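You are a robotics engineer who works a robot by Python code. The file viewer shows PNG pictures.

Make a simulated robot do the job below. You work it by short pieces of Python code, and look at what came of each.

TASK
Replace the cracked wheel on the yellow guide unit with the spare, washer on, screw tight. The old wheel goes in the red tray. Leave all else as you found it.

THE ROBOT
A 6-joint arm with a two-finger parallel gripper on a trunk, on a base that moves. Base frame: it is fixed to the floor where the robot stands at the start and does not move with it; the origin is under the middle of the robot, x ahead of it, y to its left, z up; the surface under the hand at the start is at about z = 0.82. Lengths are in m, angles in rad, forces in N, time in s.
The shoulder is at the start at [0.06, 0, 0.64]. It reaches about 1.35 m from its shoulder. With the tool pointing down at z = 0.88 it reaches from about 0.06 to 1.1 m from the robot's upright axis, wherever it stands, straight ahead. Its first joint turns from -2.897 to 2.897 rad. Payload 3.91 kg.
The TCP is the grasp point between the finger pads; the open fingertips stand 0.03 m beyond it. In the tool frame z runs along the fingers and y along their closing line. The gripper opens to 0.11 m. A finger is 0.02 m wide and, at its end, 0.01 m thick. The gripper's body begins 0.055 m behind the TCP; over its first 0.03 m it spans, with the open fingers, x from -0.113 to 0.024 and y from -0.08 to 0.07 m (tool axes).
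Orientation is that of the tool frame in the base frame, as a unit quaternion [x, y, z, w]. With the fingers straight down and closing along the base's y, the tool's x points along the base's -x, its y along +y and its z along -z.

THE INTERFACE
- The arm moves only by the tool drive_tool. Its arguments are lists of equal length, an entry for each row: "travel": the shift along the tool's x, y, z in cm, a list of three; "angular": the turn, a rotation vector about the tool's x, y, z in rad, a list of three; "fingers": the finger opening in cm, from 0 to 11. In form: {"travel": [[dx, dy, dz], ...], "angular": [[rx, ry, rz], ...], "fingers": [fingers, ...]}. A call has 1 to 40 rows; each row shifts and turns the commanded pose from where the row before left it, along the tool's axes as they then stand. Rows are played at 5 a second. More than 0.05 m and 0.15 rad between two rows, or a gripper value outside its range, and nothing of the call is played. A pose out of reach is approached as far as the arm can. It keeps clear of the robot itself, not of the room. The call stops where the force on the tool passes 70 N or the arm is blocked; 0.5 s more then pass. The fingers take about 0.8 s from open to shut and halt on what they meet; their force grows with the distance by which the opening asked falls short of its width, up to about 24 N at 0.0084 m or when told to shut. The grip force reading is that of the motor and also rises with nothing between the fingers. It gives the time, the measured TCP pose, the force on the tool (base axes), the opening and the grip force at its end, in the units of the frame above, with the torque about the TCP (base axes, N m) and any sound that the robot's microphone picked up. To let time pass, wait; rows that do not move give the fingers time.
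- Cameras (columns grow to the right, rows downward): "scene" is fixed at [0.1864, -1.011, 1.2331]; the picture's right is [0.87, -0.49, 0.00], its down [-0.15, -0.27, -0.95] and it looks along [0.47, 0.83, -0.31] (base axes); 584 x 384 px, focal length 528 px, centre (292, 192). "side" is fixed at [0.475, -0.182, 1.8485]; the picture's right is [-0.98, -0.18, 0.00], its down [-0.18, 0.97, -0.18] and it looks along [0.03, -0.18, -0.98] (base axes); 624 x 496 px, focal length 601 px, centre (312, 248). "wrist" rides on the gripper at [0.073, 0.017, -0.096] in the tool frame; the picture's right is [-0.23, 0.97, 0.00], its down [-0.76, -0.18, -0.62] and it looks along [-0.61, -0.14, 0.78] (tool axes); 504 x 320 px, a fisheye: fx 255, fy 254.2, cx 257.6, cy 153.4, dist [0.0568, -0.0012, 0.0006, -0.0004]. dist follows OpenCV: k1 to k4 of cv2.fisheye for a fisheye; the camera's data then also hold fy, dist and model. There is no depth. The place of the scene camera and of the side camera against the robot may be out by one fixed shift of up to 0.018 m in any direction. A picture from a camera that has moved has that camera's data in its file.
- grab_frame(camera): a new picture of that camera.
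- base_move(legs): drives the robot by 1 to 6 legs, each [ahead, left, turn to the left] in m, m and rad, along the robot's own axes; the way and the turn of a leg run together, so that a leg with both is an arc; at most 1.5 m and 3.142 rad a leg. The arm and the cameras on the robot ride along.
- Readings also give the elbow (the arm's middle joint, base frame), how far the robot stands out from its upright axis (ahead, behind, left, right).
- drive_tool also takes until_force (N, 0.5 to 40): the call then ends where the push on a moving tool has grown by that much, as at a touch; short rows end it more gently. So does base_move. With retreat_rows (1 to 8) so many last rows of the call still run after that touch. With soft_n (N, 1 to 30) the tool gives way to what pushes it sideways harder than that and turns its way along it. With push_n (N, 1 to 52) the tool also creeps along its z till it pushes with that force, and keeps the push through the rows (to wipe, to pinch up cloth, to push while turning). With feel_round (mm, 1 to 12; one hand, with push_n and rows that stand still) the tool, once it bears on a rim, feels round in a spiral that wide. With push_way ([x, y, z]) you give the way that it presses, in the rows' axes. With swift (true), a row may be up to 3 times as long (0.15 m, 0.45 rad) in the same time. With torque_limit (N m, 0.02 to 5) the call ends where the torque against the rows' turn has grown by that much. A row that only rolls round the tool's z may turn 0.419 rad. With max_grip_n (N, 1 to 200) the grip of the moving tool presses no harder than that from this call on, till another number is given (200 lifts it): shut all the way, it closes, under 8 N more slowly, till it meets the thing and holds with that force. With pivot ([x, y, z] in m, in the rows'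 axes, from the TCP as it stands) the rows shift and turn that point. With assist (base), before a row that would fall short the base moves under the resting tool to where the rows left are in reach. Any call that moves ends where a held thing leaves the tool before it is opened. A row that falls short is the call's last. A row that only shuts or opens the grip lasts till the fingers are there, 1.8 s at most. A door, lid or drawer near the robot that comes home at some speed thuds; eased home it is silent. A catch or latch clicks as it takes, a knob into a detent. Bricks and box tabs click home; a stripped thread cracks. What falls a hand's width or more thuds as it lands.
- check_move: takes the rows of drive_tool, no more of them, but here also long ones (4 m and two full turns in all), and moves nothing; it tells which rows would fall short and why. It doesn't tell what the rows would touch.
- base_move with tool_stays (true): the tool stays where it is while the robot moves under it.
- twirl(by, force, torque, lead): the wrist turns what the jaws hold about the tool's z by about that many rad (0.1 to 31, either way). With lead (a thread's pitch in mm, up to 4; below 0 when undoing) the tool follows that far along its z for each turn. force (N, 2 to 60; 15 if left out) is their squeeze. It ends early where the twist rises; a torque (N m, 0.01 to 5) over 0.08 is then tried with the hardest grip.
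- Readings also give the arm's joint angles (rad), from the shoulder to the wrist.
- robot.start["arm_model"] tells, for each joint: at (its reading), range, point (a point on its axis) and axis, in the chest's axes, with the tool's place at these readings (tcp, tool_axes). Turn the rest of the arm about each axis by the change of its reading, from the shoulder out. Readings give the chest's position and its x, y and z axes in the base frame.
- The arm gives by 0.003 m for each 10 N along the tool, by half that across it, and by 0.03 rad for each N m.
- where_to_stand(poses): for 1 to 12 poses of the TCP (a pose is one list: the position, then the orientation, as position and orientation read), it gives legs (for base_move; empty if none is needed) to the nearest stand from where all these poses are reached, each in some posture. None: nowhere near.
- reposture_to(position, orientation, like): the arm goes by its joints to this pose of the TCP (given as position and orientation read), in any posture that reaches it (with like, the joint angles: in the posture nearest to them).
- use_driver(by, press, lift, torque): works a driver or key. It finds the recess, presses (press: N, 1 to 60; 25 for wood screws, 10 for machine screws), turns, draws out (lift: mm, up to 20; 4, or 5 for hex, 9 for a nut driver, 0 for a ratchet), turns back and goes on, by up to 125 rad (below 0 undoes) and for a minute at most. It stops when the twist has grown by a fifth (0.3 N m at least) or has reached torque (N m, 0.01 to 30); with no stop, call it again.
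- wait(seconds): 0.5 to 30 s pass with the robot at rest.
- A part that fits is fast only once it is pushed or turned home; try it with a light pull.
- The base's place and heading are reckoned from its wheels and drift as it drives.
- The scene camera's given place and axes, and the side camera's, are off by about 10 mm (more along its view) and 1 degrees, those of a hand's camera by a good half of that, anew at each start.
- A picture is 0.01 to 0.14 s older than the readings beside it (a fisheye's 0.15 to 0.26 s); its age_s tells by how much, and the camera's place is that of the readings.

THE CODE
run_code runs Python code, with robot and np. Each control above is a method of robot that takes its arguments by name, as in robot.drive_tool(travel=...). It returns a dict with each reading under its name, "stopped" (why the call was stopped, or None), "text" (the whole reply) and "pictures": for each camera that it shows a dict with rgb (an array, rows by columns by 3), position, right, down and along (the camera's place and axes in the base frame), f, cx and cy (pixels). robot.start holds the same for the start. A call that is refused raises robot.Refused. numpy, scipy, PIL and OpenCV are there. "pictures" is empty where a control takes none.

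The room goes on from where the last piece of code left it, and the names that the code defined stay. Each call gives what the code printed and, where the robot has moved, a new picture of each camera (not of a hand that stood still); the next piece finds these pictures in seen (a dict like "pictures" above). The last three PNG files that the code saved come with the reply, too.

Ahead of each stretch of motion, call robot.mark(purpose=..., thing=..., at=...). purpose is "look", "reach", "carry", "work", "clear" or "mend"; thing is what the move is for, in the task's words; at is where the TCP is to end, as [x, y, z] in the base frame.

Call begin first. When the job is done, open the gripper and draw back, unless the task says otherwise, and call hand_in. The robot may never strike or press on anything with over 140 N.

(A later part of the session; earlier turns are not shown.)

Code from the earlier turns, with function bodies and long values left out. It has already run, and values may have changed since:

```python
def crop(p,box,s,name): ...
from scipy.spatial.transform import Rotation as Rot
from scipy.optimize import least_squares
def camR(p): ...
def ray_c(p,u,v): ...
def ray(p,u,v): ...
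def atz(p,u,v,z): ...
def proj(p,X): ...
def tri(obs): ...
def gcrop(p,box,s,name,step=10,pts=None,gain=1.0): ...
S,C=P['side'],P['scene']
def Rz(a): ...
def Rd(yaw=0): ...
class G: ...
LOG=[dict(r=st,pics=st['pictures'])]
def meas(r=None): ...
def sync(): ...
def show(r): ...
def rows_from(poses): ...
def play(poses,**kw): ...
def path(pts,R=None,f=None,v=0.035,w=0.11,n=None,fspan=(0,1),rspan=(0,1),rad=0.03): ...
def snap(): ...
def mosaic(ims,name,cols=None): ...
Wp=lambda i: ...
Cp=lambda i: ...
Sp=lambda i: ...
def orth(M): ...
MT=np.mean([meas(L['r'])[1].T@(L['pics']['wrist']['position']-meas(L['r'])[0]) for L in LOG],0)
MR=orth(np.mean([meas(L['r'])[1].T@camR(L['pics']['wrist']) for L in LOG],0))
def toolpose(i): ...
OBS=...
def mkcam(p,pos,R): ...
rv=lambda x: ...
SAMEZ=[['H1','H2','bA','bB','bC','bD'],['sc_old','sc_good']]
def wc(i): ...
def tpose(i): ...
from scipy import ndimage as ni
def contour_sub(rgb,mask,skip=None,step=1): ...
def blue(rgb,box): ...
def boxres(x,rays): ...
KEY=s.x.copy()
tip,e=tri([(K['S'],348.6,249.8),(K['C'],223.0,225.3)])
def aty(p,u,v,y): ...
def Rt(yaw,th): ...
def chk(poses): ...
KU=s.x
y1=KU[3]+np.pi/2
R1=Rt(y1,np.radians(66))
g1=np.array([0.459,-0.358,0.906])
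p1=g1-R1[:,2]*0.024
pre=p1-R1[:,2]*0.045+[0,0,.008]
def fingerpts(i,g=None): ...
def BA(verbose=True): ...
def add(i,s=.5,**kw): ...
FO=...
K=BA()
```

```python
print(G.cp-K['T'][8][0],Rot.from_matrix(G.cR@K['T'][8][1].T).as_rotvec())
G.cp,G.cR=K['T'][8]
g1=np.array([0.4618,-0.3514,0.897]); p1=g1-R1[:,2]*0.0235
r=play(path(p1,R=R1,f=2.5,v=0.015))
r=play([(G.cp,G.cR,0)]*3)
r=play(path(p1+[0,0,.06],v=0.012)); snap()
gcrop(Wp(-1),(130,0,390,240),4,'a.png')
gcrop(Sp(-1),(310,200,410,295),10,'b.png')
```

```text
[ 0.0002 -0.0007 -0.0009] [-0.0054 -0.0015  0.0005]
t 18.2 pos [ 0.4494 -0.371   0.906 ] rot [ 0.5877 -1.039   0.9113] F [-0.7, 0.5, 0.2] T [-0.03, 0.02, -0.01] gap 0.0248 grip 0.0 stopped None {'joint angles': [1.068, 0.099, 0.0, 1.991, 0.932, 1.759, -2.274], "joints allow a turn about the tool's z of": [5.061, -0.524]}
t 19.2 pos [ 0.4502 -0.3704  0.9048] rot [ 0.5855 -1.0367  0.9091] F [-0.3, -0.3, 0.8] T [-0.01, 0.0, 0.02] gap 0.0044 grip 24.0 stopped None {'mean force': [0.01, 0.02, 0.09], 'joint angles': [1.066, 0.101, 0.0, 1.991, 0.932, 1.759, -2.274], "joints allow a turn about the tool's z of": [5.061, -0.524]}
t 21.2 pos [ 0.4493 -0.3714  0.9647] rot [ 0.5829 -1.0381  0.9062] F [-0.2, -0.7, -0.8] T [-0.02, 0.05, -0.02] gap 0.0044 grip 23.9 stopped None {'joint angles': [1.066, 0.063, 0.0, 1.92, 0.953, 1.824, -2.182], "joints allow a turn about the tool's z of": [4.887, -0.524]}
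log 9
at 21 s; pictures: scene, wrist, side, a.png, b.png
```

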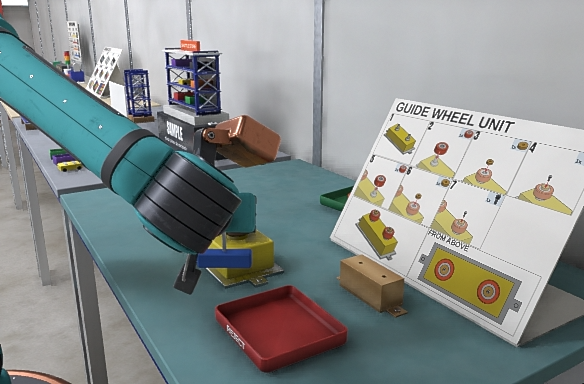

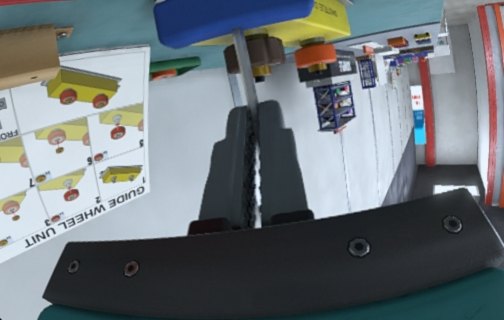

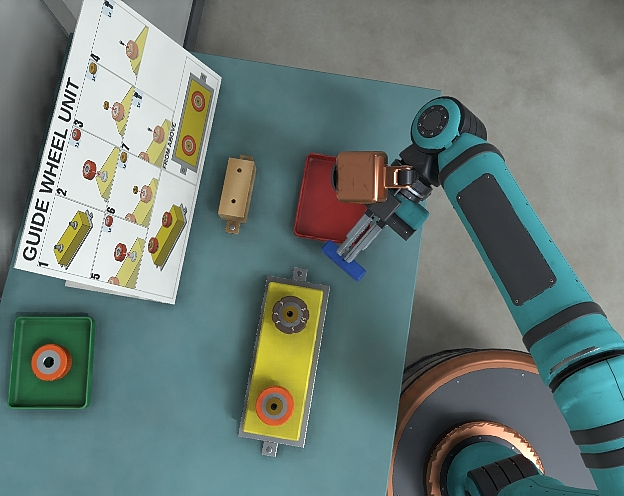

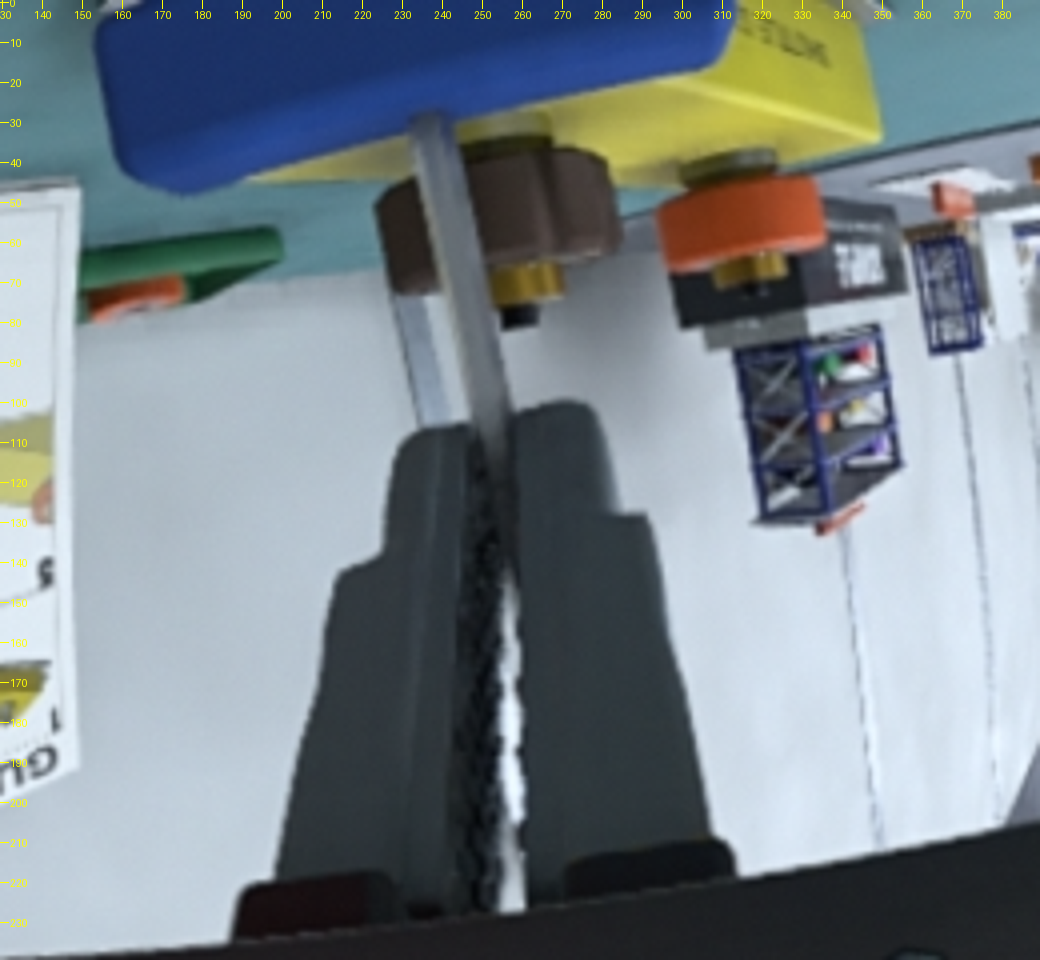

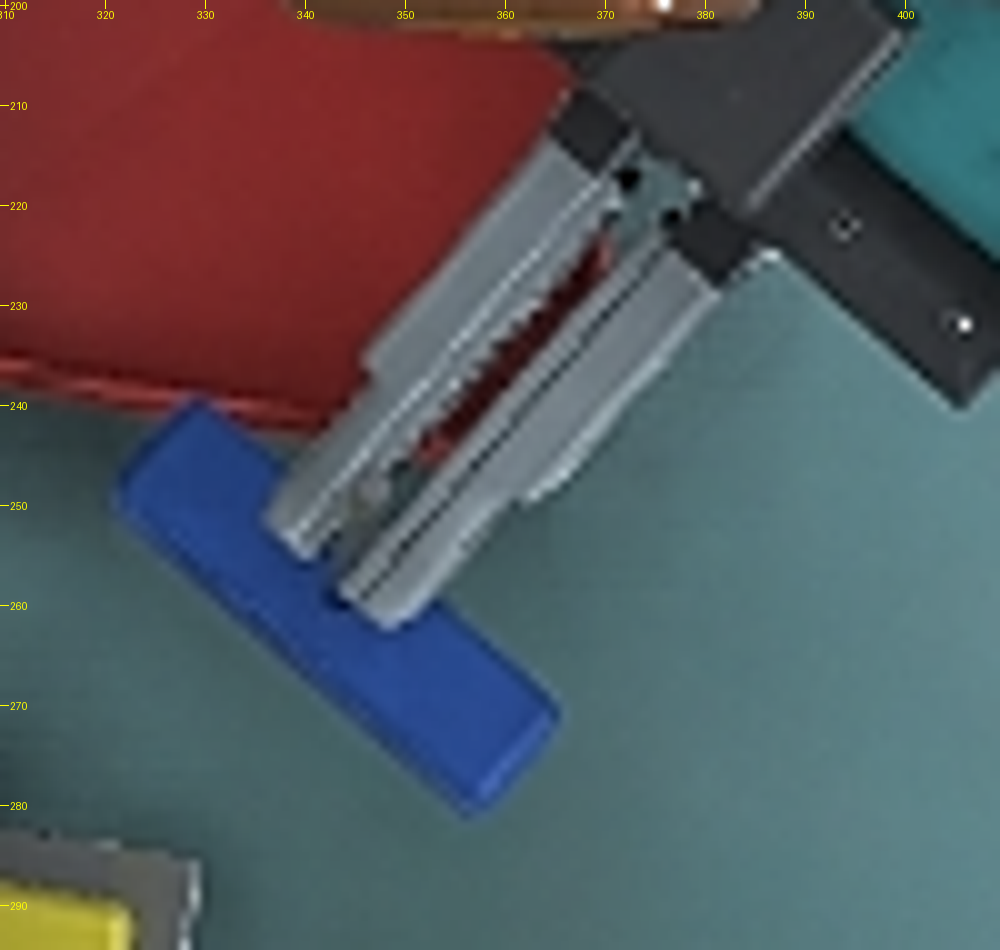

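```python
G.cp=G.cp+[-0.001,-0.0012,-0.0014]
YK=np.pi/2+0.027
R2=Rt(YK,np.radians(-21))
robot.mark(purpose='mend',thing='hex key',at=[0.68,-0.10,0.857])
r=play(path([[0.465,-0.36,1.06],[0.68,-0.10,1.04],[0.68,-0.10,0.872]],R=R2,rspan=(0.05,.8),rad=0.08,v=0.026,w=0.1))
r=play(path([0.68,-0.10,0.855],v=0.004),until_force=2); snap()
gcrop(Cp(-1),(250,130,370,250),8,'a.png')
```

```text
t 26.5 pos [ 0.68   -0.0981  0.872 ] rot [-0.2935  0.2845  1.5771] F [0.3, -0.5, -1.3] T [0.02, 0.03, 0.01] gap 0.0044 grip 24.1 stopped None {'joint angles': [0.04, 0.073, 0.0, 1.881, -0.396, 1.187, -1.487], "joints allow a turn about the tool's z of": [4.363, -1.396]}
t 28.5 pos [ 0.6797 -0.0999  0.8575] rot [-0.2957  0.2845  1.5769] F [0.0, -0.9, -0.5] T [0.04, -0.01, -0.01] gap 0.0044 grip 24.2 stopped stopped in row 7: the force on the tool changed by as much as was asked; the commanded pose now lies on the row's line, as far along as the tool got {'joint angles': [0.04, 0.08, 0.0, 1.901, -0.405, 1.162, -1.473], "joints allow a turn about the tool's z of": [4.363, -1.396], 'stopped in row 7': "the force on the tool changed by as much as was asked; the commanded pose now lies on the row's line, as far along as the tool got"}
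log 10
at 28 s; pictures: scene, wrist, side, a.png
```

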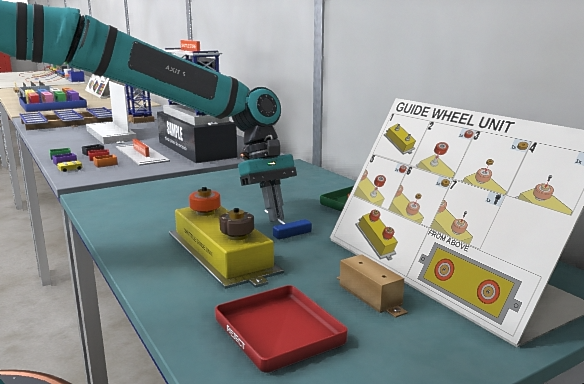

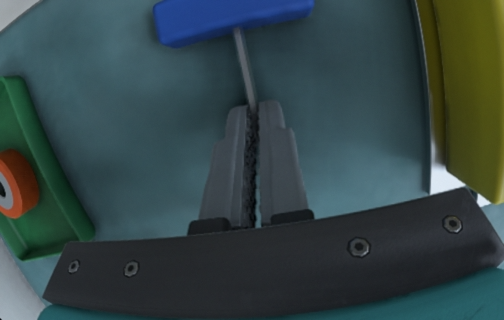

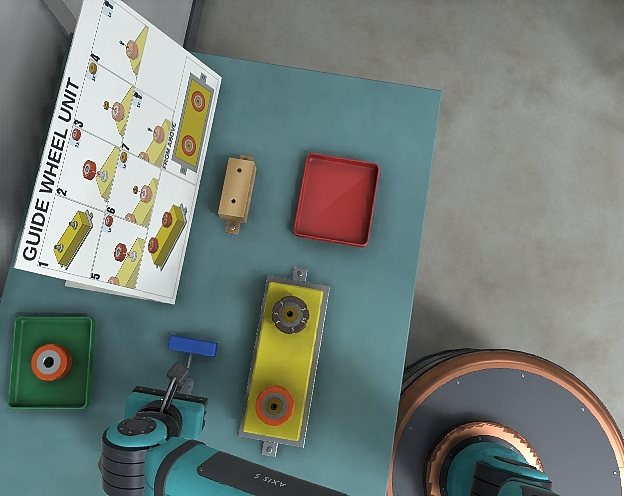

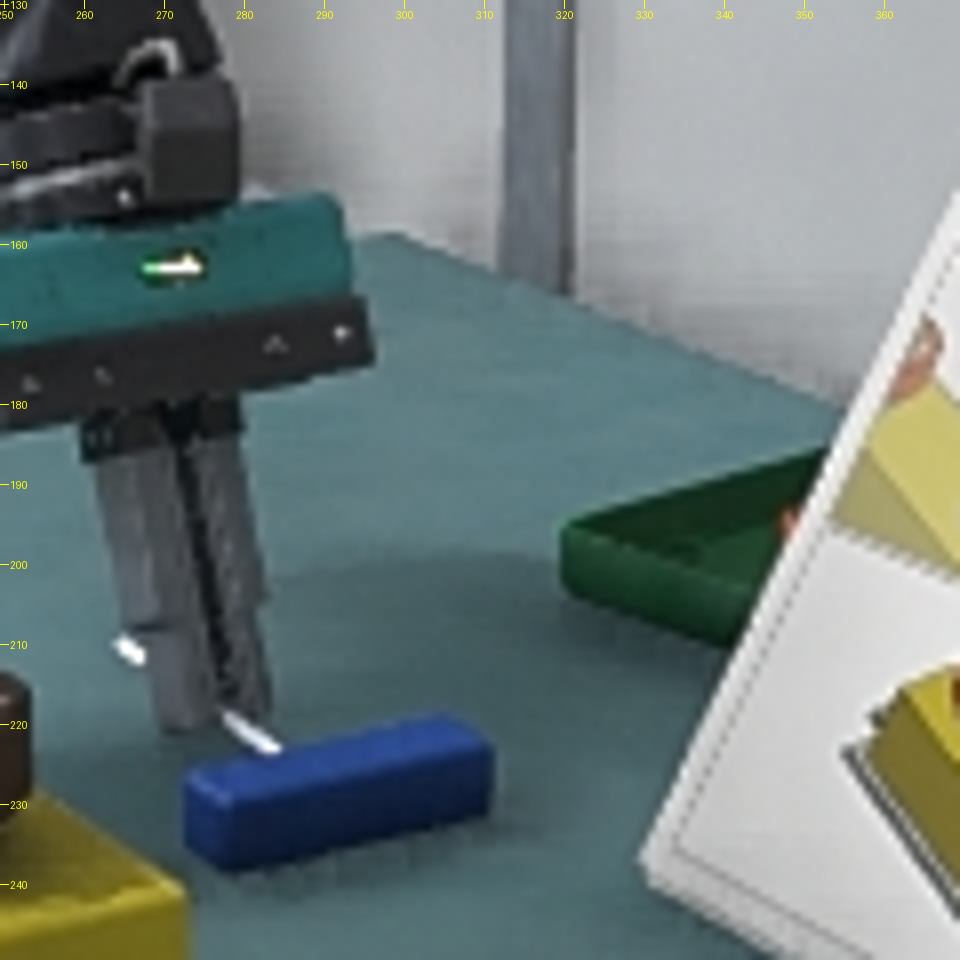

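```python
R3=Rt(YK,np.radians(35)); hc=np.array([0.682,-0.175,0.8305]); HT=np.array([0.003,0,0.0235])
p3=hc-R3@HT
robot.mark(purpose='mend',thing='hex key',at=p3.tolist())
G.cR=R2
a=[(G.cp,G.cR,1.5),(G.cp,G.cR,3)];G.f=3
b=path([G.cp+[0,0,0.05],p3-R3[:,2]*0.04+[0,0,.005]],R=R3,f=10,fspan=(0,.6),rspan=(0.1,1),v=0.02)
r=play(a+b); snap()
def fitkey(i,x0,cams=('W','C','S'),skips={},dims=None,pad=14):
    dims=KEY[6:] if dims is None else dims
    ry=[];out={}
    for cn in cams:
        cam={'W':wc(i),'C':K['C'],'S':K['S']}[cn];rgb={'W':Wp,'C':Cp,'S':Sp}[cn](i)['rgb']
        cs=proj(cam,[x0[:3]+rv(x0[3:6])@(dims[:3]*[a,b,c]) for a in(-1,1) for b in(-1,1) for c in(-1,1)])
        box=np.r_[np.maximum(cs.min(0)-pad,0),cs.max(0)+pad].astype(int)
        c=contour_sub(rgb,blue(rgb,box),skips.get(cn),step=2 if cn=='W' else 1);out[cn]=c
        ry.append((cam['position'],np.array([ray(cam,*q)[1] for q in c]),cam['f']))
    s=least_squares(lambda x:np.concatenate(boxres(np.r_[x,dims],ry)),x0,x_scale=[.001]*3+[.02]*3,loss='soft_l1',f_scale=.4)
    print('key',s.x,[np.median(np.abs(e)).round(2) for e in boxres(np.r_[s.x,dims],ry)]);return s.x,out
kx,cc=fitkey(-1 % len(LOG),np.r_[hc,Rot.from_matrix(Rz(0.027)@rv([np.radians(86),0,0])).as_rotvec()])
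print(rv(kx[3:]))
gcrop(Wp(-1),(130,30,390,200),4,'a.png',pts=cc['W'])
gcrop(Cp(-1),(250,170,350,250),10,'b.png',pts=cc['C'])
gcrop(Sp(-1),(140,310,240,420),8,'c.png',pts=cc['S'])
```

```text
t 32.2 pos [ 0.6824 -0.2086  0.8899] rot [ 0.4832 -0.4651  1.5443] F [-0.8, -0.4, 0.0] T [0.0, -0.01, 0.01] gap 0.0997 grip 0.1 stopped None {'joint angles': [0.478, 0.216, 0.0, 1.707, 0.518, 1.545, -2.18], "joints allow a turn about the tool's z of": [5.061, -0.698]}
log 11
key [ 0.6812 -0.1677  0.8316  1.2318  0.0392  0.0257] [np.float64(0.38), np.float64(1.04), np.float64(1.28)]
[[ 0.999   0.0015  0.0439]
 [ 0.0409  0.3324 -0.9423]
 [-0.016   0.9432  0.332 ]]
at 32 s; pictures: scene, wrist, side, a.png, b.png, c.png
```

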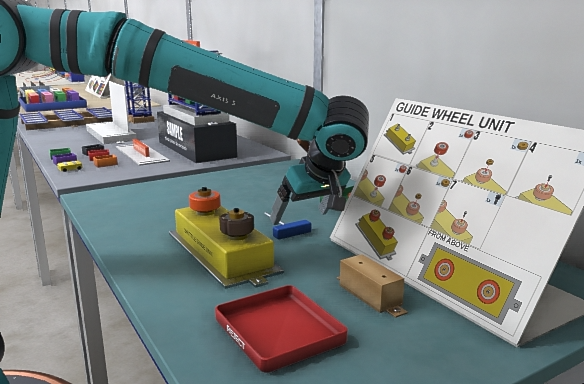

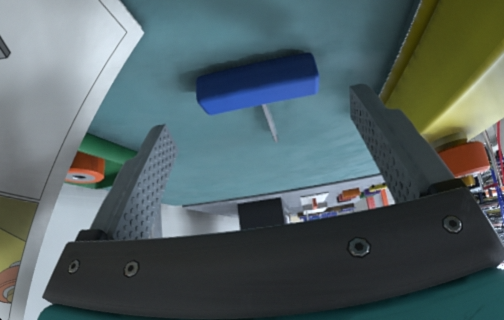

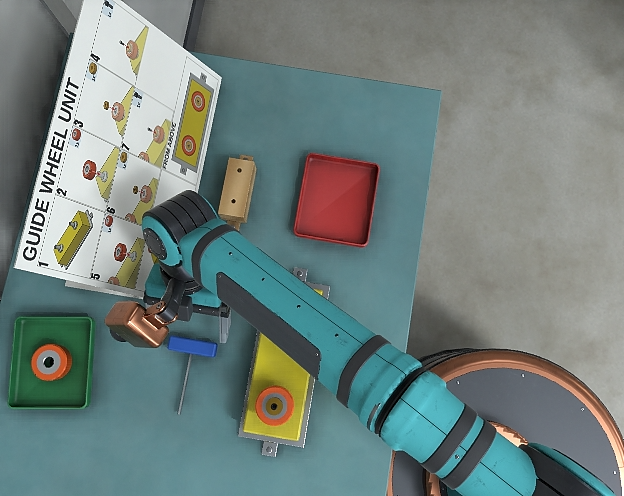

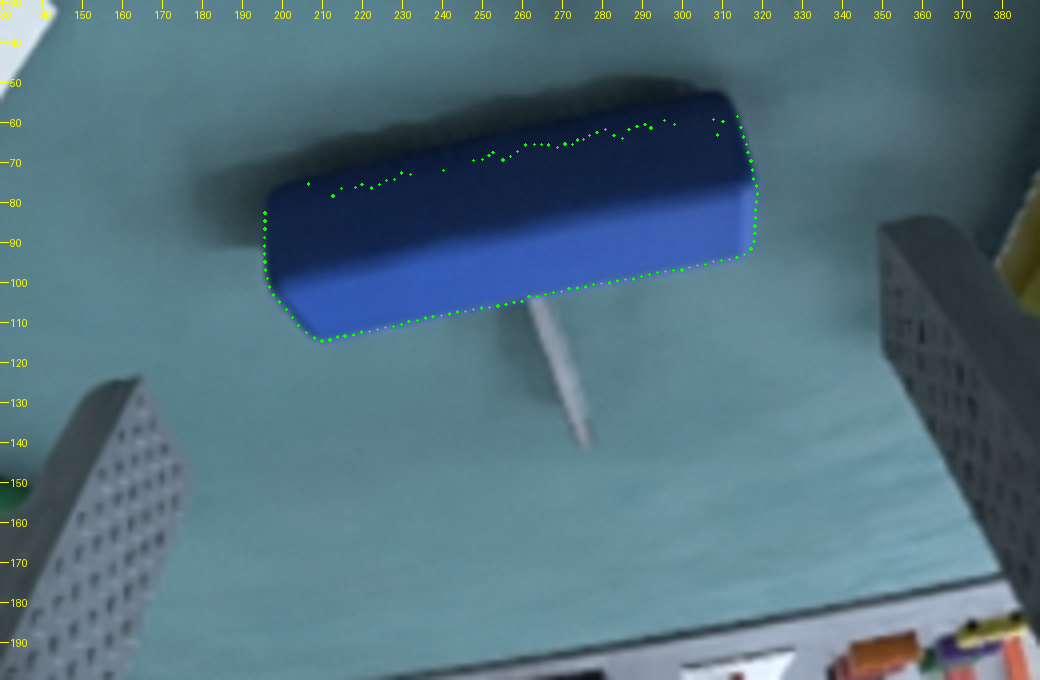

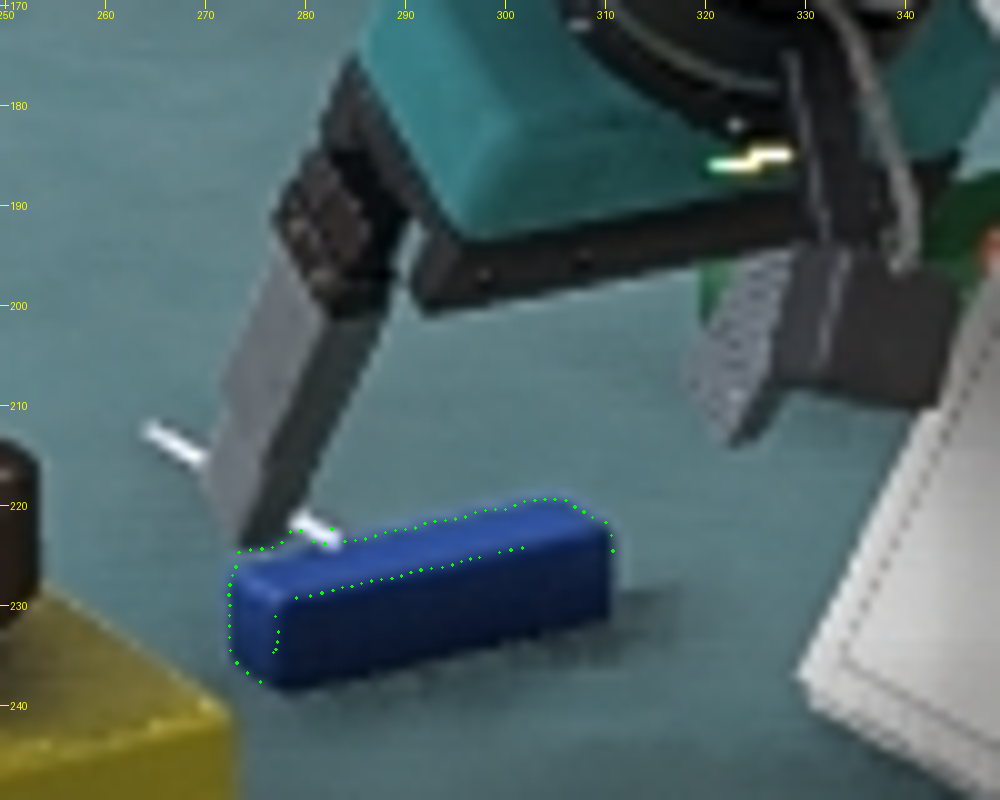

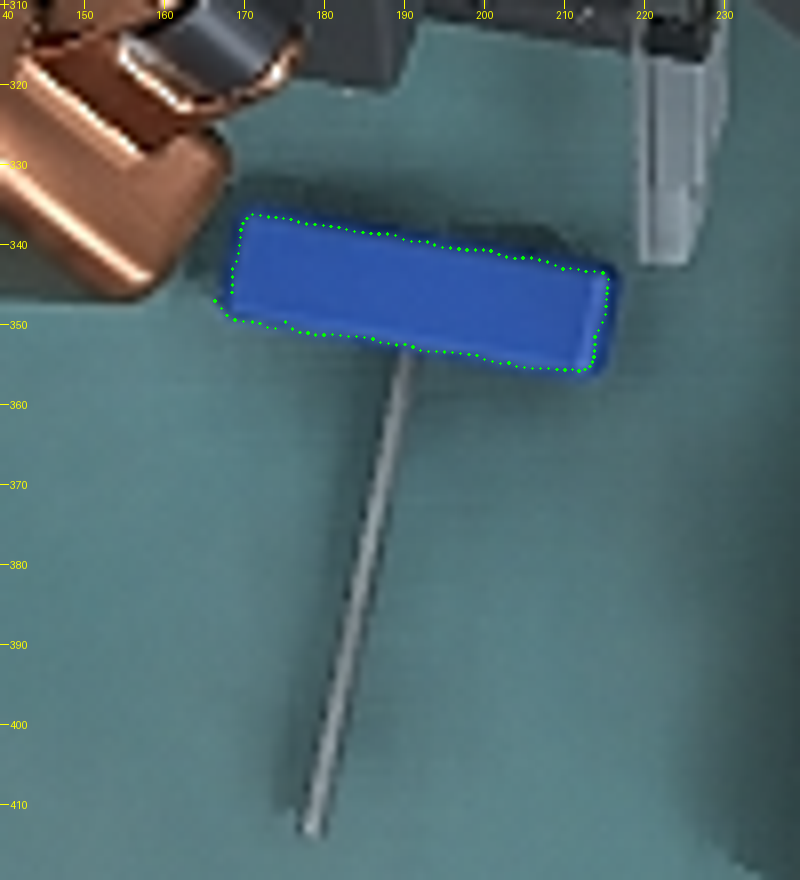

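```python
def blue(rgb,box):
    a=ni.gaussian_filter(rgb.astype(float),(.6,.6,0));m=(a[...,2]>1.42*a[...,1])&(a[...,2]>1.7*a[...,0])&(a[...,2]>38);M=np.zeros_like(m);M[box[1]:box[3],box[0]:box[2]]=1;return m&M
kx,cc=fitkey(11,np.r_[hc,Rot.from_matrix(Rz(0.027)@rv([np.radians(90),0,0])).as_rotvec()])
print(rv(kx[3:]))
t,e=tri([(K['S'],178.2,414),(K['C'],264,212.2),(wc(11),275.7,140.3)]);print(t,e,np.linalg.norm(t-kx[:3]),(t-kx[:3])/np.linalg.norm(t-kx[:3]))
print(G.cp-toolpose(11)[0],Rot.from_matrix(G.cR@toolpose(11)[1].T).as_rotvec())
```

```text
key [ 0.681  -0.1698  0.8304  1.5903  0.044   0.0248] [np.float64(0.17), np.float64(0.18), np.float64(0.7)]
[[ 0.999   0.0127  0.0436]
 [ 0.0438 -0.0196 -0.9988]
 [-0.0118  0.9997 -0.0201]]
[ 0.6778 -0.0583  0.8323] [0.0006826548949066631, 0.0011878952752842934, 0.000723993622904295] 0.1115408595843683 [-0.0283  0.9995  0.0169]
[ 0.0001 -0.0005 -0.0015] [ 0.0078 -0.0036 -0.0023]
at 32 s; pictures: none, as the robot has not moved
```

```python
idx=[0,1,2,3,4,6,8,9,10,11]
gx=np.mgrid[-0.2:0.13:0.005,-0.15:0.15:0.005,-0.17:-0.02:0.005].reshape(3,-1).T
miss=np.zeros(len(gx))
for cn,fn in (('C',Cp),('S',Sp)):
    ims=np.array([fn(i)['rgb'] for i in idx]).astype(float);bg=np.median(ims,0) if cn=='C' else ims[0]
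    for i,im in zip(idx,ims):
        if cn=='S' and i==0: continue
        m=ni.binary_fill_holes(ni.binary_closing(ni.gaussian_filter(np.abs(im-bg).max(2),.5)>22,iterations=2))
        p,R=tpose(i);uv=np.round(proj(K[cn],p+gx@R.T)).astype(int)
        ins=(uv[:,0]>3)&(uv[:,1]>3)&(uv[:,0]<m.shape[1]-3)&(uv[:,1]<m.shape[0]-3)
        miss[ins]+=~m[uv[ins,1],uv[ins,0]]
HULL=gx[miss<=0]
o=HULL[HULL[:,0]<-0.05];print(len(HULL),o.min(0),o.max(0))
for z in np.arange(-0.16,-0.03,0.02):
    q=o[np.abs(o[:,2]-z)<0.003]
    if len(q): print(round(z,3),q.min(0)[:2],q.max(0)[:2])
nb=np.cross(K['X']['pt1']-K['X']['pt2'],tri([(K['S'],15,268),(K['C'],395,98)])[0]-K['X']['pt2']);nb/=np.linalg.norm(nb)*np.sign(nb[2]);print(nb)
def clear(p,R):
    X=p+HULL@R.T;b=X[(X[:,1]<-0.22)&(X[:,2]<1.1)]
    u=np.linalg.norm(np.maximum(np.abs(X-[0.526,-0.18,0.87])-[0.047,0.12,0.055],0),axis=1).min()
    return 'board %.3f table %.3f unit %.3f'%(((b-K['X']['pt2'])@nb).min() if len(b) else 9,X[:,2].min()-0.82,u)
print('pick',clear(np.array([0.681,-0.17,0.8305])-R3@HT,R3))
for dy in (0,0.2,0.35,0.5):
    R4=Rt(YK+dy,np.radians(-55));print(dy,clear(K['X']['H1']+[0,0,0.071]-R4@HT,R4))
for y in (0,-0.5,0.5,1.0,-1.0,1.57): print('park',y,clear(K['X']['H2']+[0,0,0.031],Rd(y)))
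```

```text
7916 [-0.115 -0.085 -0.145] [-0.05  0.02 -0.05]
-0.14 [-0.09  -0.025] [-0.05   0.015]
-0.12 [-0.11  -0.075] [-0.05  0.02]
-0.1 [-0.115 -0.08 ] [-0.06  0.01]
-0.08 [-0.115 -0.08 ] [-0.05   0.005]
-0.06 [-0.1   -0.075] [-0.05  0.02]
[-0.8656 -0.0265  0.5   ]
pick board 0.022 table 0.051 unit 0.054
0 board 0.032 table 0.077 unit 0.062
0.2 board 0.056 table 0.077 unit 0.043
0.35 board 0.075 table 0.077 unit 0.020
0.5 board 0.095 table 0.077 unit 0.002
park 0 board 0.039 table 0.095 unit 0.143
park -0.5 board 0.059 table 0.095 unit 0.136
park 0.5 board 0.025 table 0.095 unit 0.145
park 1.0 board 0.028 table 0.095 unit 0.143
park -1.0 board 0.075 table 0.095 unit 0.132
park 1.57 board 0.056 table 0.095 unit 0.124
at 32 s; pictures: none, as the robot has not moved
```

```python
G.cp=G.cp+[0,0.0004,0.0008]
hc=np.array([0.681,-0.1698,0.8305]); p3=hc-R3@HT
r=play(path(p3,v=0.012))
r=play([(G.cp,G.cR,8.5),(G.cp,G.cR,0),(G.cp,G.cR,0),(G.cp,G.cR,0)]); snap()
assert 0.074<r['finger_gap']<0.082
R4=Rt(YK,np.radians(-55)); p4=K['X']['H1']+[0,0,0.1115+0.014]-R4@HT
robot.mark(purpose='mend',thing='hex key',at=p4.tolist())
ps=path([p3+[-0.01,0,0.17],p4+[0,0.0,0.02],p4],R=R4,rspan=(0.2,.9),rad=0.08,v=0.022,w=0.1)
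TT=HT+R3.T@np.array([0,0.1115,0])
print([clear(p,R)[:11] for p,R,f in ps][::2],[round((p+R@TT)[2],3) for p,R,f in ps][::2])
r=play(ps); snap()
gcrop(Wp(-1),(170,50,370,220),5,'a.png')
gcrop(Cp(-1),(320,170,420,290),8,'b.png')
gcrop(Sp(-1),(170,140,270,250),8,'c.png')
```

```text
t 33.7 pos [ 0.68   -0.1816  0.853 ] rot [ 0.4853 -0.465   1.544 ] F [0.0, -1.3, -0.1] T [-0.01, 0.04, 0.01] gap 0.0997 grip 0.0 stopped None {'joint angles': [0.445, 0.215, 0.0, 1.784, 0.531, 1.464, -2.189], "joints allow a turn about the tool's z of": [5.061, -0.698]}
t 35.1 pos [ 0.6811 -0.1808  0.8514] rot [ 0.4878 -0.4629  1.5469] F [0.7, 0.2, -0.2] T [-0.03, 0.0, 0.01] gap 0.0789 grip 23.6 stopped None {'mean force': [0.13, 0.14, 0.22], 'joint angles': [0.445, 0.215, 0.0, 1.785, 0.531, 1.464, -2.189], "joints allow a turn about the tool's z of": [5.061, -0.698]}
log 12
['board 0.025', 'board 0.040', 'board 0.058', 'board 0.079', 'board 0.101', 'board 0.119', 'board 0.129', 'board 0.128', 'board 0.127', 'board 0.082', 'board 0.071', 'board 0.067', 'board 0.059'] [np.float64(0.836), np.float64(0.863), np.float64(0.896), np.float64(0.912), np.float64(0.921), np.float64(0.927), np.float64(0.922), np.float64(0.911), np.float64(0.902), np.float64(0.897), np.float64(0.897), np.float64(0.894), np.float64(0.878)]
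t 40.9 pos [ 0.6631 -0.3995  1.0016] rot [-0.7647  0.7486  1.4649] F [0.0, 0.5, -1.0] T [0.02, 0.0, 0.04] gap 0.0789 grip 23.9 stopped None {'joint angles': [0.367, 0.087, 0.0, 1.759, -1.026, 1.091, -1.557], "joints allow a turn about the tool's z of": [4.538, -1.396]}
log 13
at 41 s; pictures: scene, wrist, side, a.png, b.png, c.png
```

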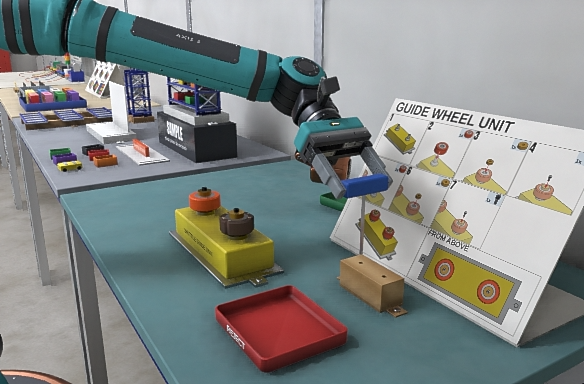

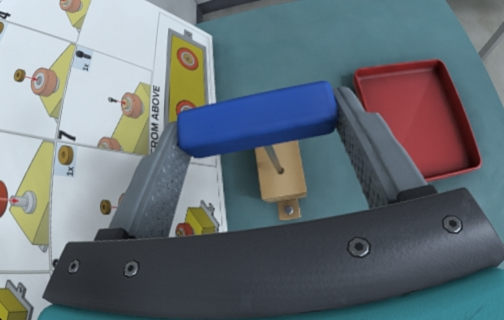

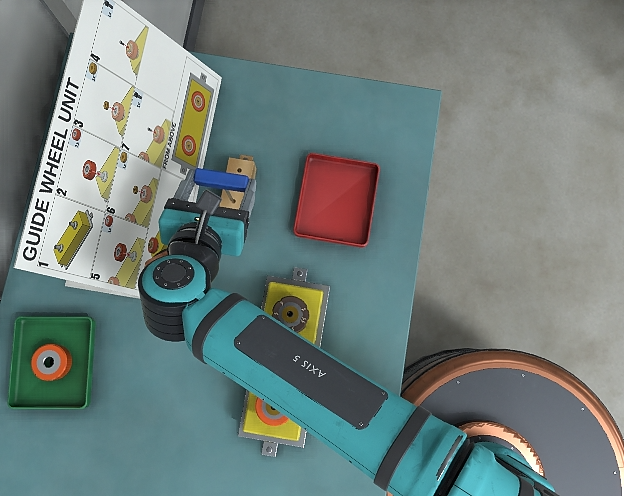

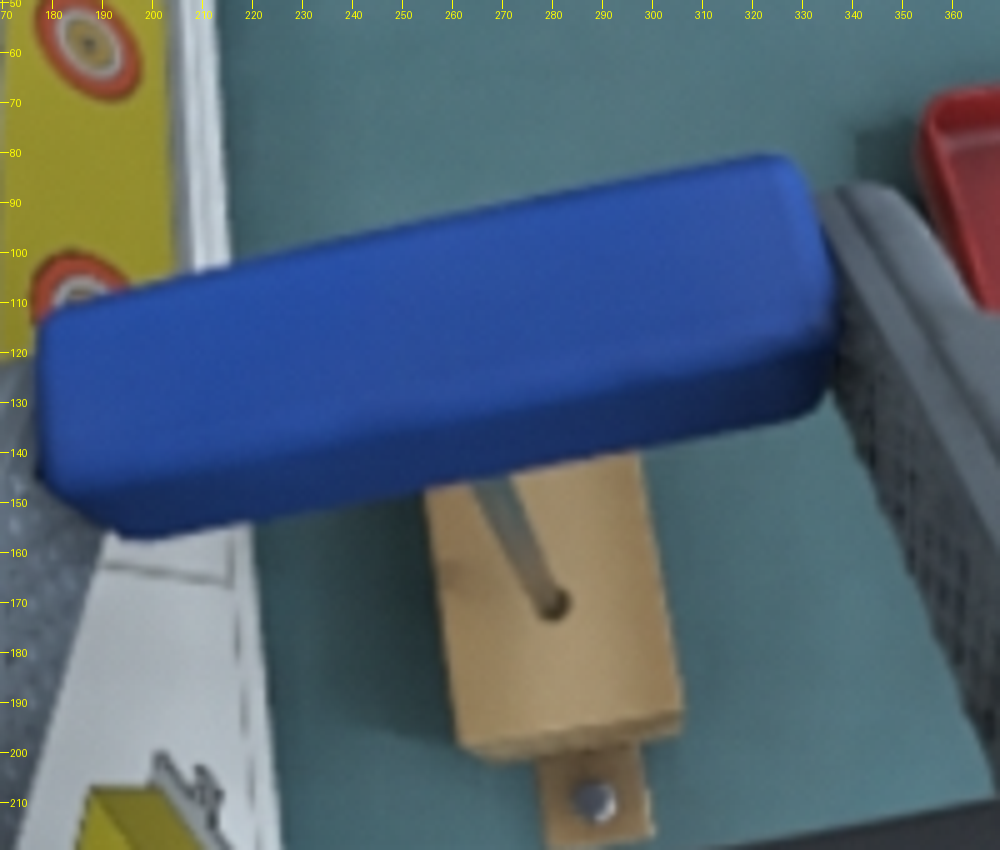

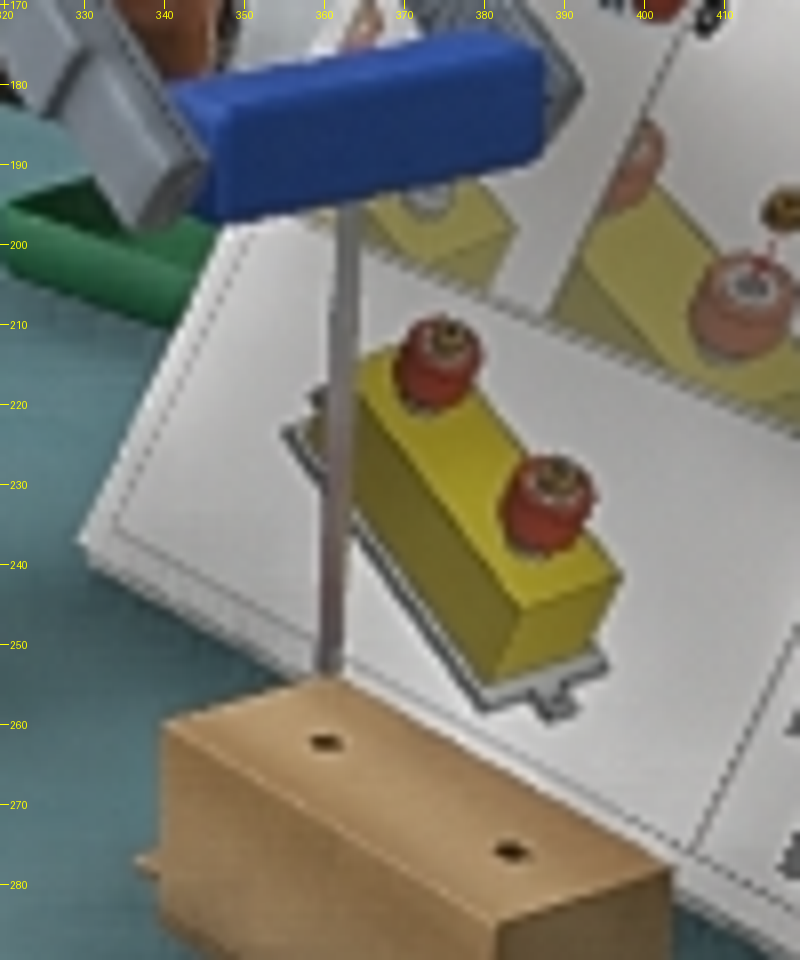

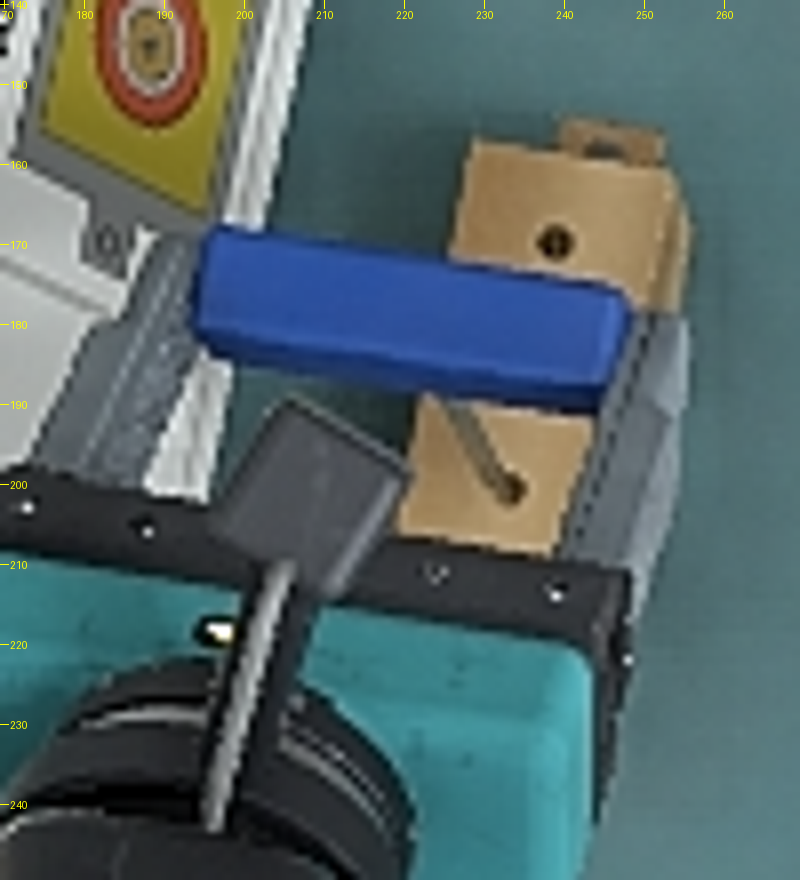

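```python
H1=K['X']['H1']
print('pred',[proj(c,[H1,H1+[0,0,0.014]]) for c in (wc(13),K['C'],K['S'])])
t,e=tri([(K['S'],231.6,199.5),(K['C'],360.3,253.6),(wc(13),278.4,168.2)]);h,e2=tri([(K['S'],233.2,200.8),(K['C'],360.1,262.2),(wc(13),280.2,170.3)]);print(t,e,h,e2,t-h)
kx,cc=fitkey(13,np.r_[H1+[0,0,.125],0,0,0.03],skips={'C':lambda u,v:u<347,'S':lambda u,v:u>243})
mosaic([gcrop(Wp(13),(260,145,295,180),16,None,5),gcrop(Sp(13),(218,185,243,210),22,None,5),gcrop(Cp(13),(348,243,373,268),22,None,5)],'a.png')
```

```text
pred [array([[281.2221, 169.5606],
       [279.8814, 166.4345]]), array([[360.4167, 262.28  ],
       [360.7946, 254.1239]]), array([[232.8971, 200.7435],
       [231.812 , 198.5677]])]
[ 0.6635 -0.4186  0.8784] [0.0006649914070238115, 0.00030522493947362307, 0.0009097538940544056] [ 0.663  -0.4198  0.8643] [0.0007725292705153902, 0.0003724904932829587, 0.0009616697220478611] [0.0005 0.0013 0.0141]
key [ 0.6646 -0.4187  0.9905 -0.0086  0.0028  0.0379] [np.float64(0.18), np.float64(0.14), np.float64(0.5)]
at 41 s; pictures: a.png
```

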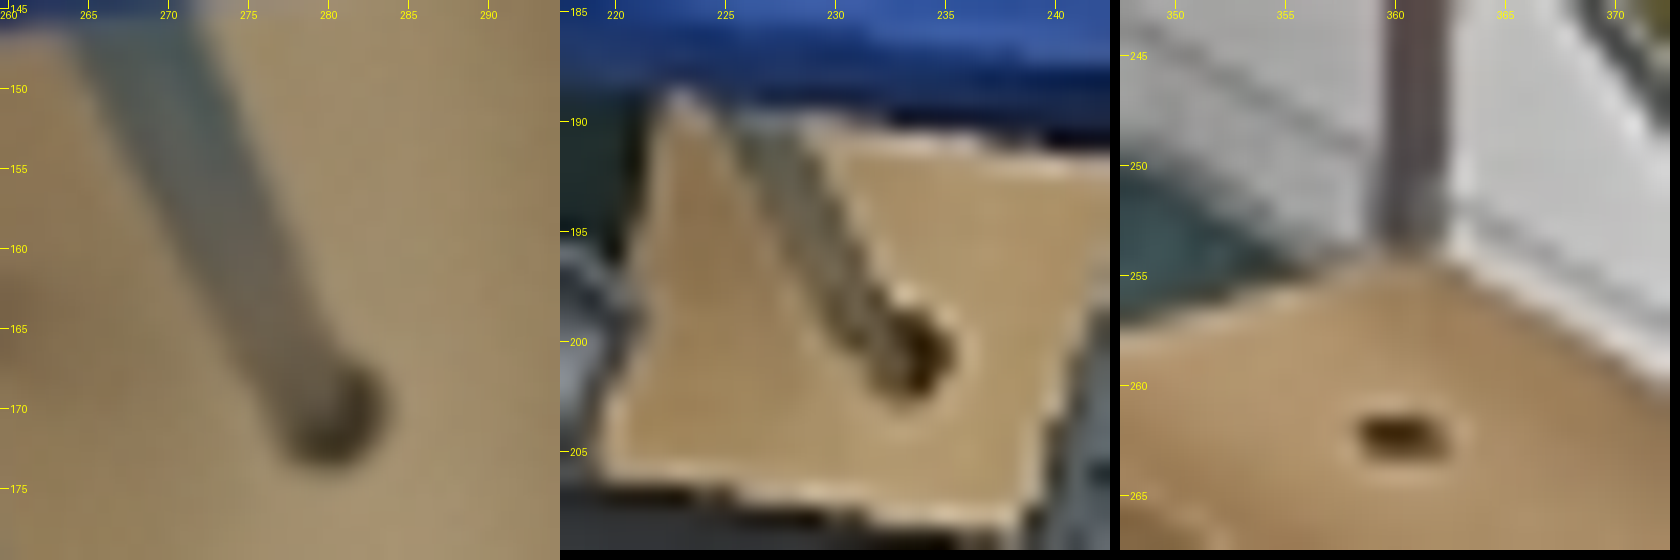

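```python
q=G.cp+[-0.0005,-0.0014,0]
robot.mark(purpose='mend',thing='hex key',at=(q+[0,0,-0.054]).tolist())
r=play(path([q+[0,0,-0.009],q+[0,0,-0.054]],v=0.005,rad=0.002),until_force=4); snap()
gcrop(Cp(-1),(320,170,420,290),8,'b.png')
```

```text
t 44.1 pos [ 0.6612 -0.3988  0.9481] rot [-0.7645  0.7461  1.4669] F [0.1, 0.4, 0.5] T [0.01, 0.01, -0.01] gap 0.0789 grip 23.6 stopped None {'joint angles': [0.37, 0.108, 0.0, 1.834, -1.072, 1.04, -1.463], "joints allow a turn about the tool's z of": [4.363, -1.396]}
log 14
at 44 s; pictures: scene, wrist, side, b.png
```

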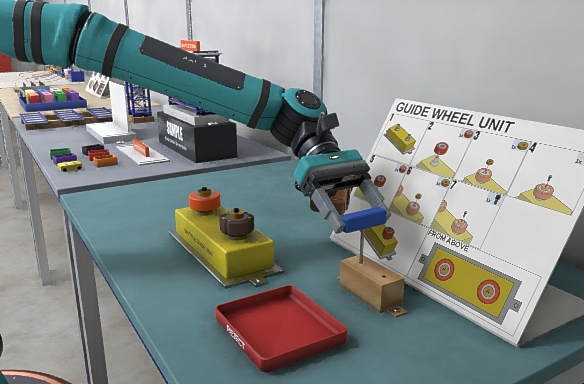

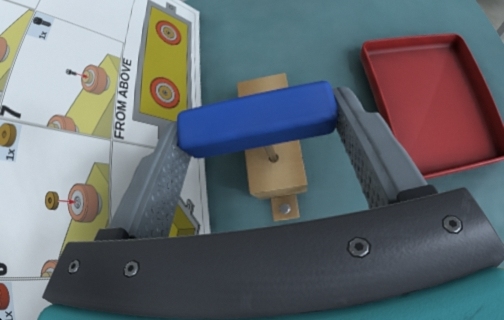

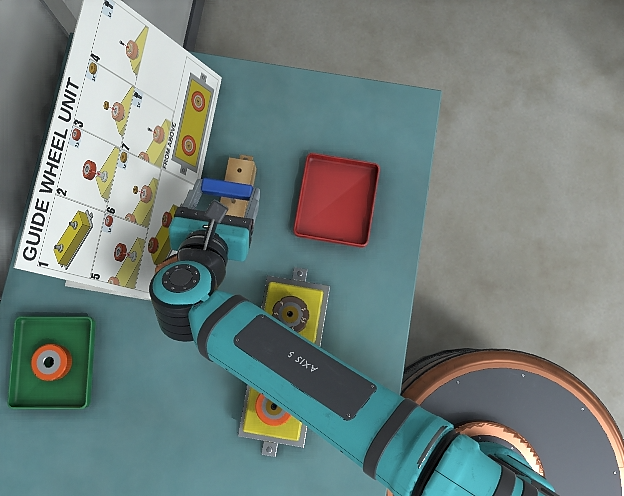

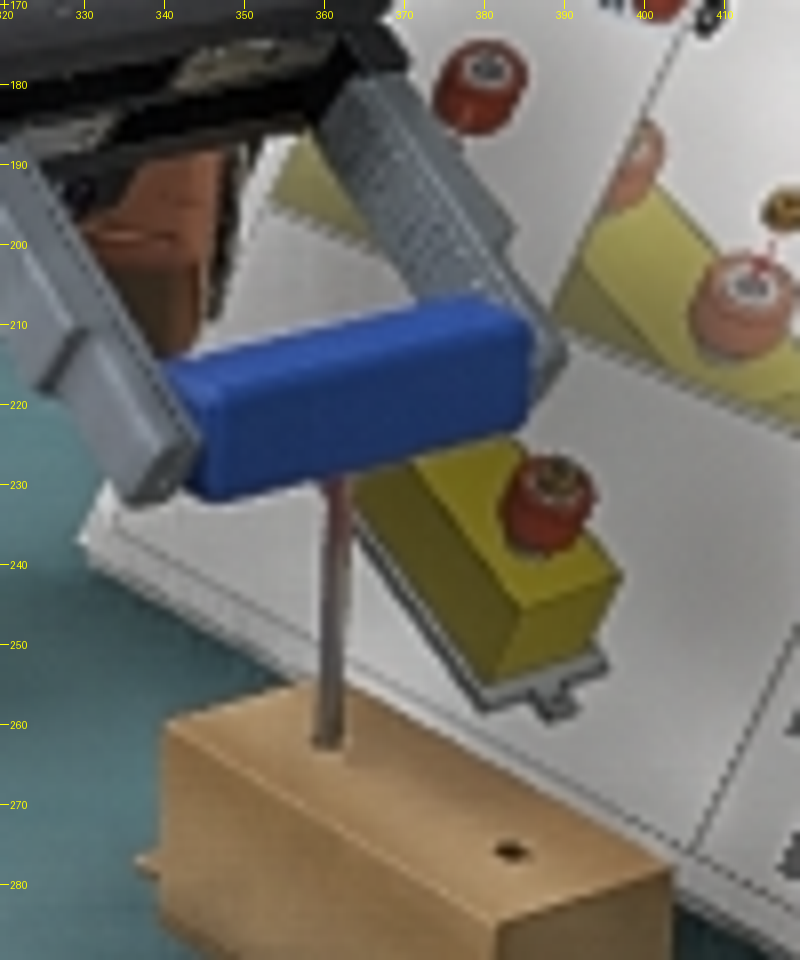

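```python
robot.mark(purpose='mend',thing='hex key',at=[0.663,-0.420,0.936])
a=[(G.cp,G.cR,8.6),(G.cp,G.cR,9.8),(G.cp,G.cR,10)];G.f=10
b=path([G.cp+[0,0.003,0.07],[0.663,-0.420,1.012]],R=Rd(0.03),f=4.5,fspan=(0.55,1),rspan=(0.25,1),w=0.115,rad=0.015)
print([round(min((p+R@np.array([sx*.01,sy*.06,.03]))[2] for sx in(-1,1) for sy in(-1,1)),3) for p,R,f in b]);print([clear(p,R)[6:11] for p,R,f in b]);print([round(Rot.from_matrix(R@G.cR.T).magnitude(),2) for p,R,f in b])
```

```text
[np.float64(0.923), np.float64(0.926), np.float64(0.93), np.float64(0.934), np.float64(0.938), np.float64(0.942), np.float64(0.944), np.float64(0.945), np.float64(0.946), np.float64(0.947), np.float64(0.949), np.float64(0.952), np.float64(0.955), np.float64(0.958), np.float64(0.962), np.float64(0.967), np.float64(0.971), np.float64(0.975), np.float64(0.976), np.float64(0.978), np.float64(0.98), np.float64(0.981), np.float64(0.982)]
['0.033', '0.035', '0.037', '0.039', '0.041', '0.043', '0.041', '0.039', '0.038', '0.039', '0.040', '0.041', '0.044', '0.048', '0.052', '0.058', '0.065', '0.071', '0.076', '0.082', '0.088', '0.093', '0.096']
[0.0, 0.0, 0.0, 0.0, 0.0, 0.0, 0.08, 0.2, 0.31, 0.42, 0.54, 0.65, 0.76, 0.88, 0.99, 1.1, 1.22, 1.33, 1.44, 1.56, 1.67, 1.75, 1.78]
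at 44 s; pictures: none, as the robot has not moved
```

```python
def blend(p1,R1_,f,lift,n,n0=3):
    # rise first, with the turn flowing in
    p0,Ra,f0=G.cp,G.cR,G.f; w=Rot.from_matrix(Ra.T@R1_).as_rotvec(); out=[]
    k=np.arange(n);sp=np.minimum(np.minimum(k+1,n-k),3.);s=np.r_[np.zeros(n0),np.cumsum(sp)/sp.sum()]
    for j,t in enumerate(s):
        u=min(1,(j+1)/(n0+2));u=u*u*(3-2*u)
        out.append((p0+np.array(lift)*u+(np.array(p1)-p0-lift)*t,Ra@rv(w*t),f0+(f-f0)*t))
    return out
b=blend([0.663,-0.420,1.012],Rd(0.03),4.5,[0,0,0.06],16)
print([round(min((p+R@np.array([sx*.01,sy*(f/200+.01),.03]))[2] for sx in(-1,1) for sy in(-1,1)),3) for p,R,f in b]);print([clear(p,R)[6:11] for p,R,f in b])
r=play(a+b); snap()
kx,cc=fitkey(len(LOG)-1,np.r_[H1+[0,0,.071],0,0,0.03],cams=('W','C'))
gcrop(Cp(-1),(320,170,420,290),8,'b.png',pts=cc['C'])
gcrop(Wp(-1),(105,25,300,215),6,'c.png',pts=np.r_[cc['W'],proj(wc(len(LOG)-1),[K['X'][n] for n in('H2','bA','bB','bC','bD','btab','pw1')])])
```

```text
[np.float64(0.928), np.float64(0.943), np.float64(0.96), np.float64(0.974), np.float64(0.978), np.float64(0.975), np.float64(0.973), np.float64(0.971), np.float64(0.97), np.float64(0.969), np.float64(0.97), np.float64(0.97), np.float64(0.971), np.float64(0.973), np.float64(0.975), np.float64(0.977), np.float64(0.979), np.float64(0.981), np.float64(0.982)]
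['0.036', '0.043', '0.052', '0.058', '0.057', '0.053', '0.051', '0.050', '0.049', '0.050', '0.052', '0.055', '0.060', '0.066', '0.072', '0.079', '0.087', '0.093', '0.096']
t 49.4 pos [ 0.6641 -0.4207  1.0143] rot [-0.004  0.004  0.034] F [-0.6, 0.6, 0.0] T [-0.03, 0.02, -0.03] gap 0.0463 grip 0.1 stopped None {'joint angles': [0.606, 0.234, 0.0, 1.391, -0.005, 1.517, -0.641], "joints allow a turn about the tool's z of": [3.491, -2.269]}
log 15
key [ 0.6671 -0.4227  0.9353  0.0346  0.0124  0.0181] [np.float64(0.16), np.float64(0.19)]
at 49 s; pictures: scene, wrist, side, b.png, c.png
```

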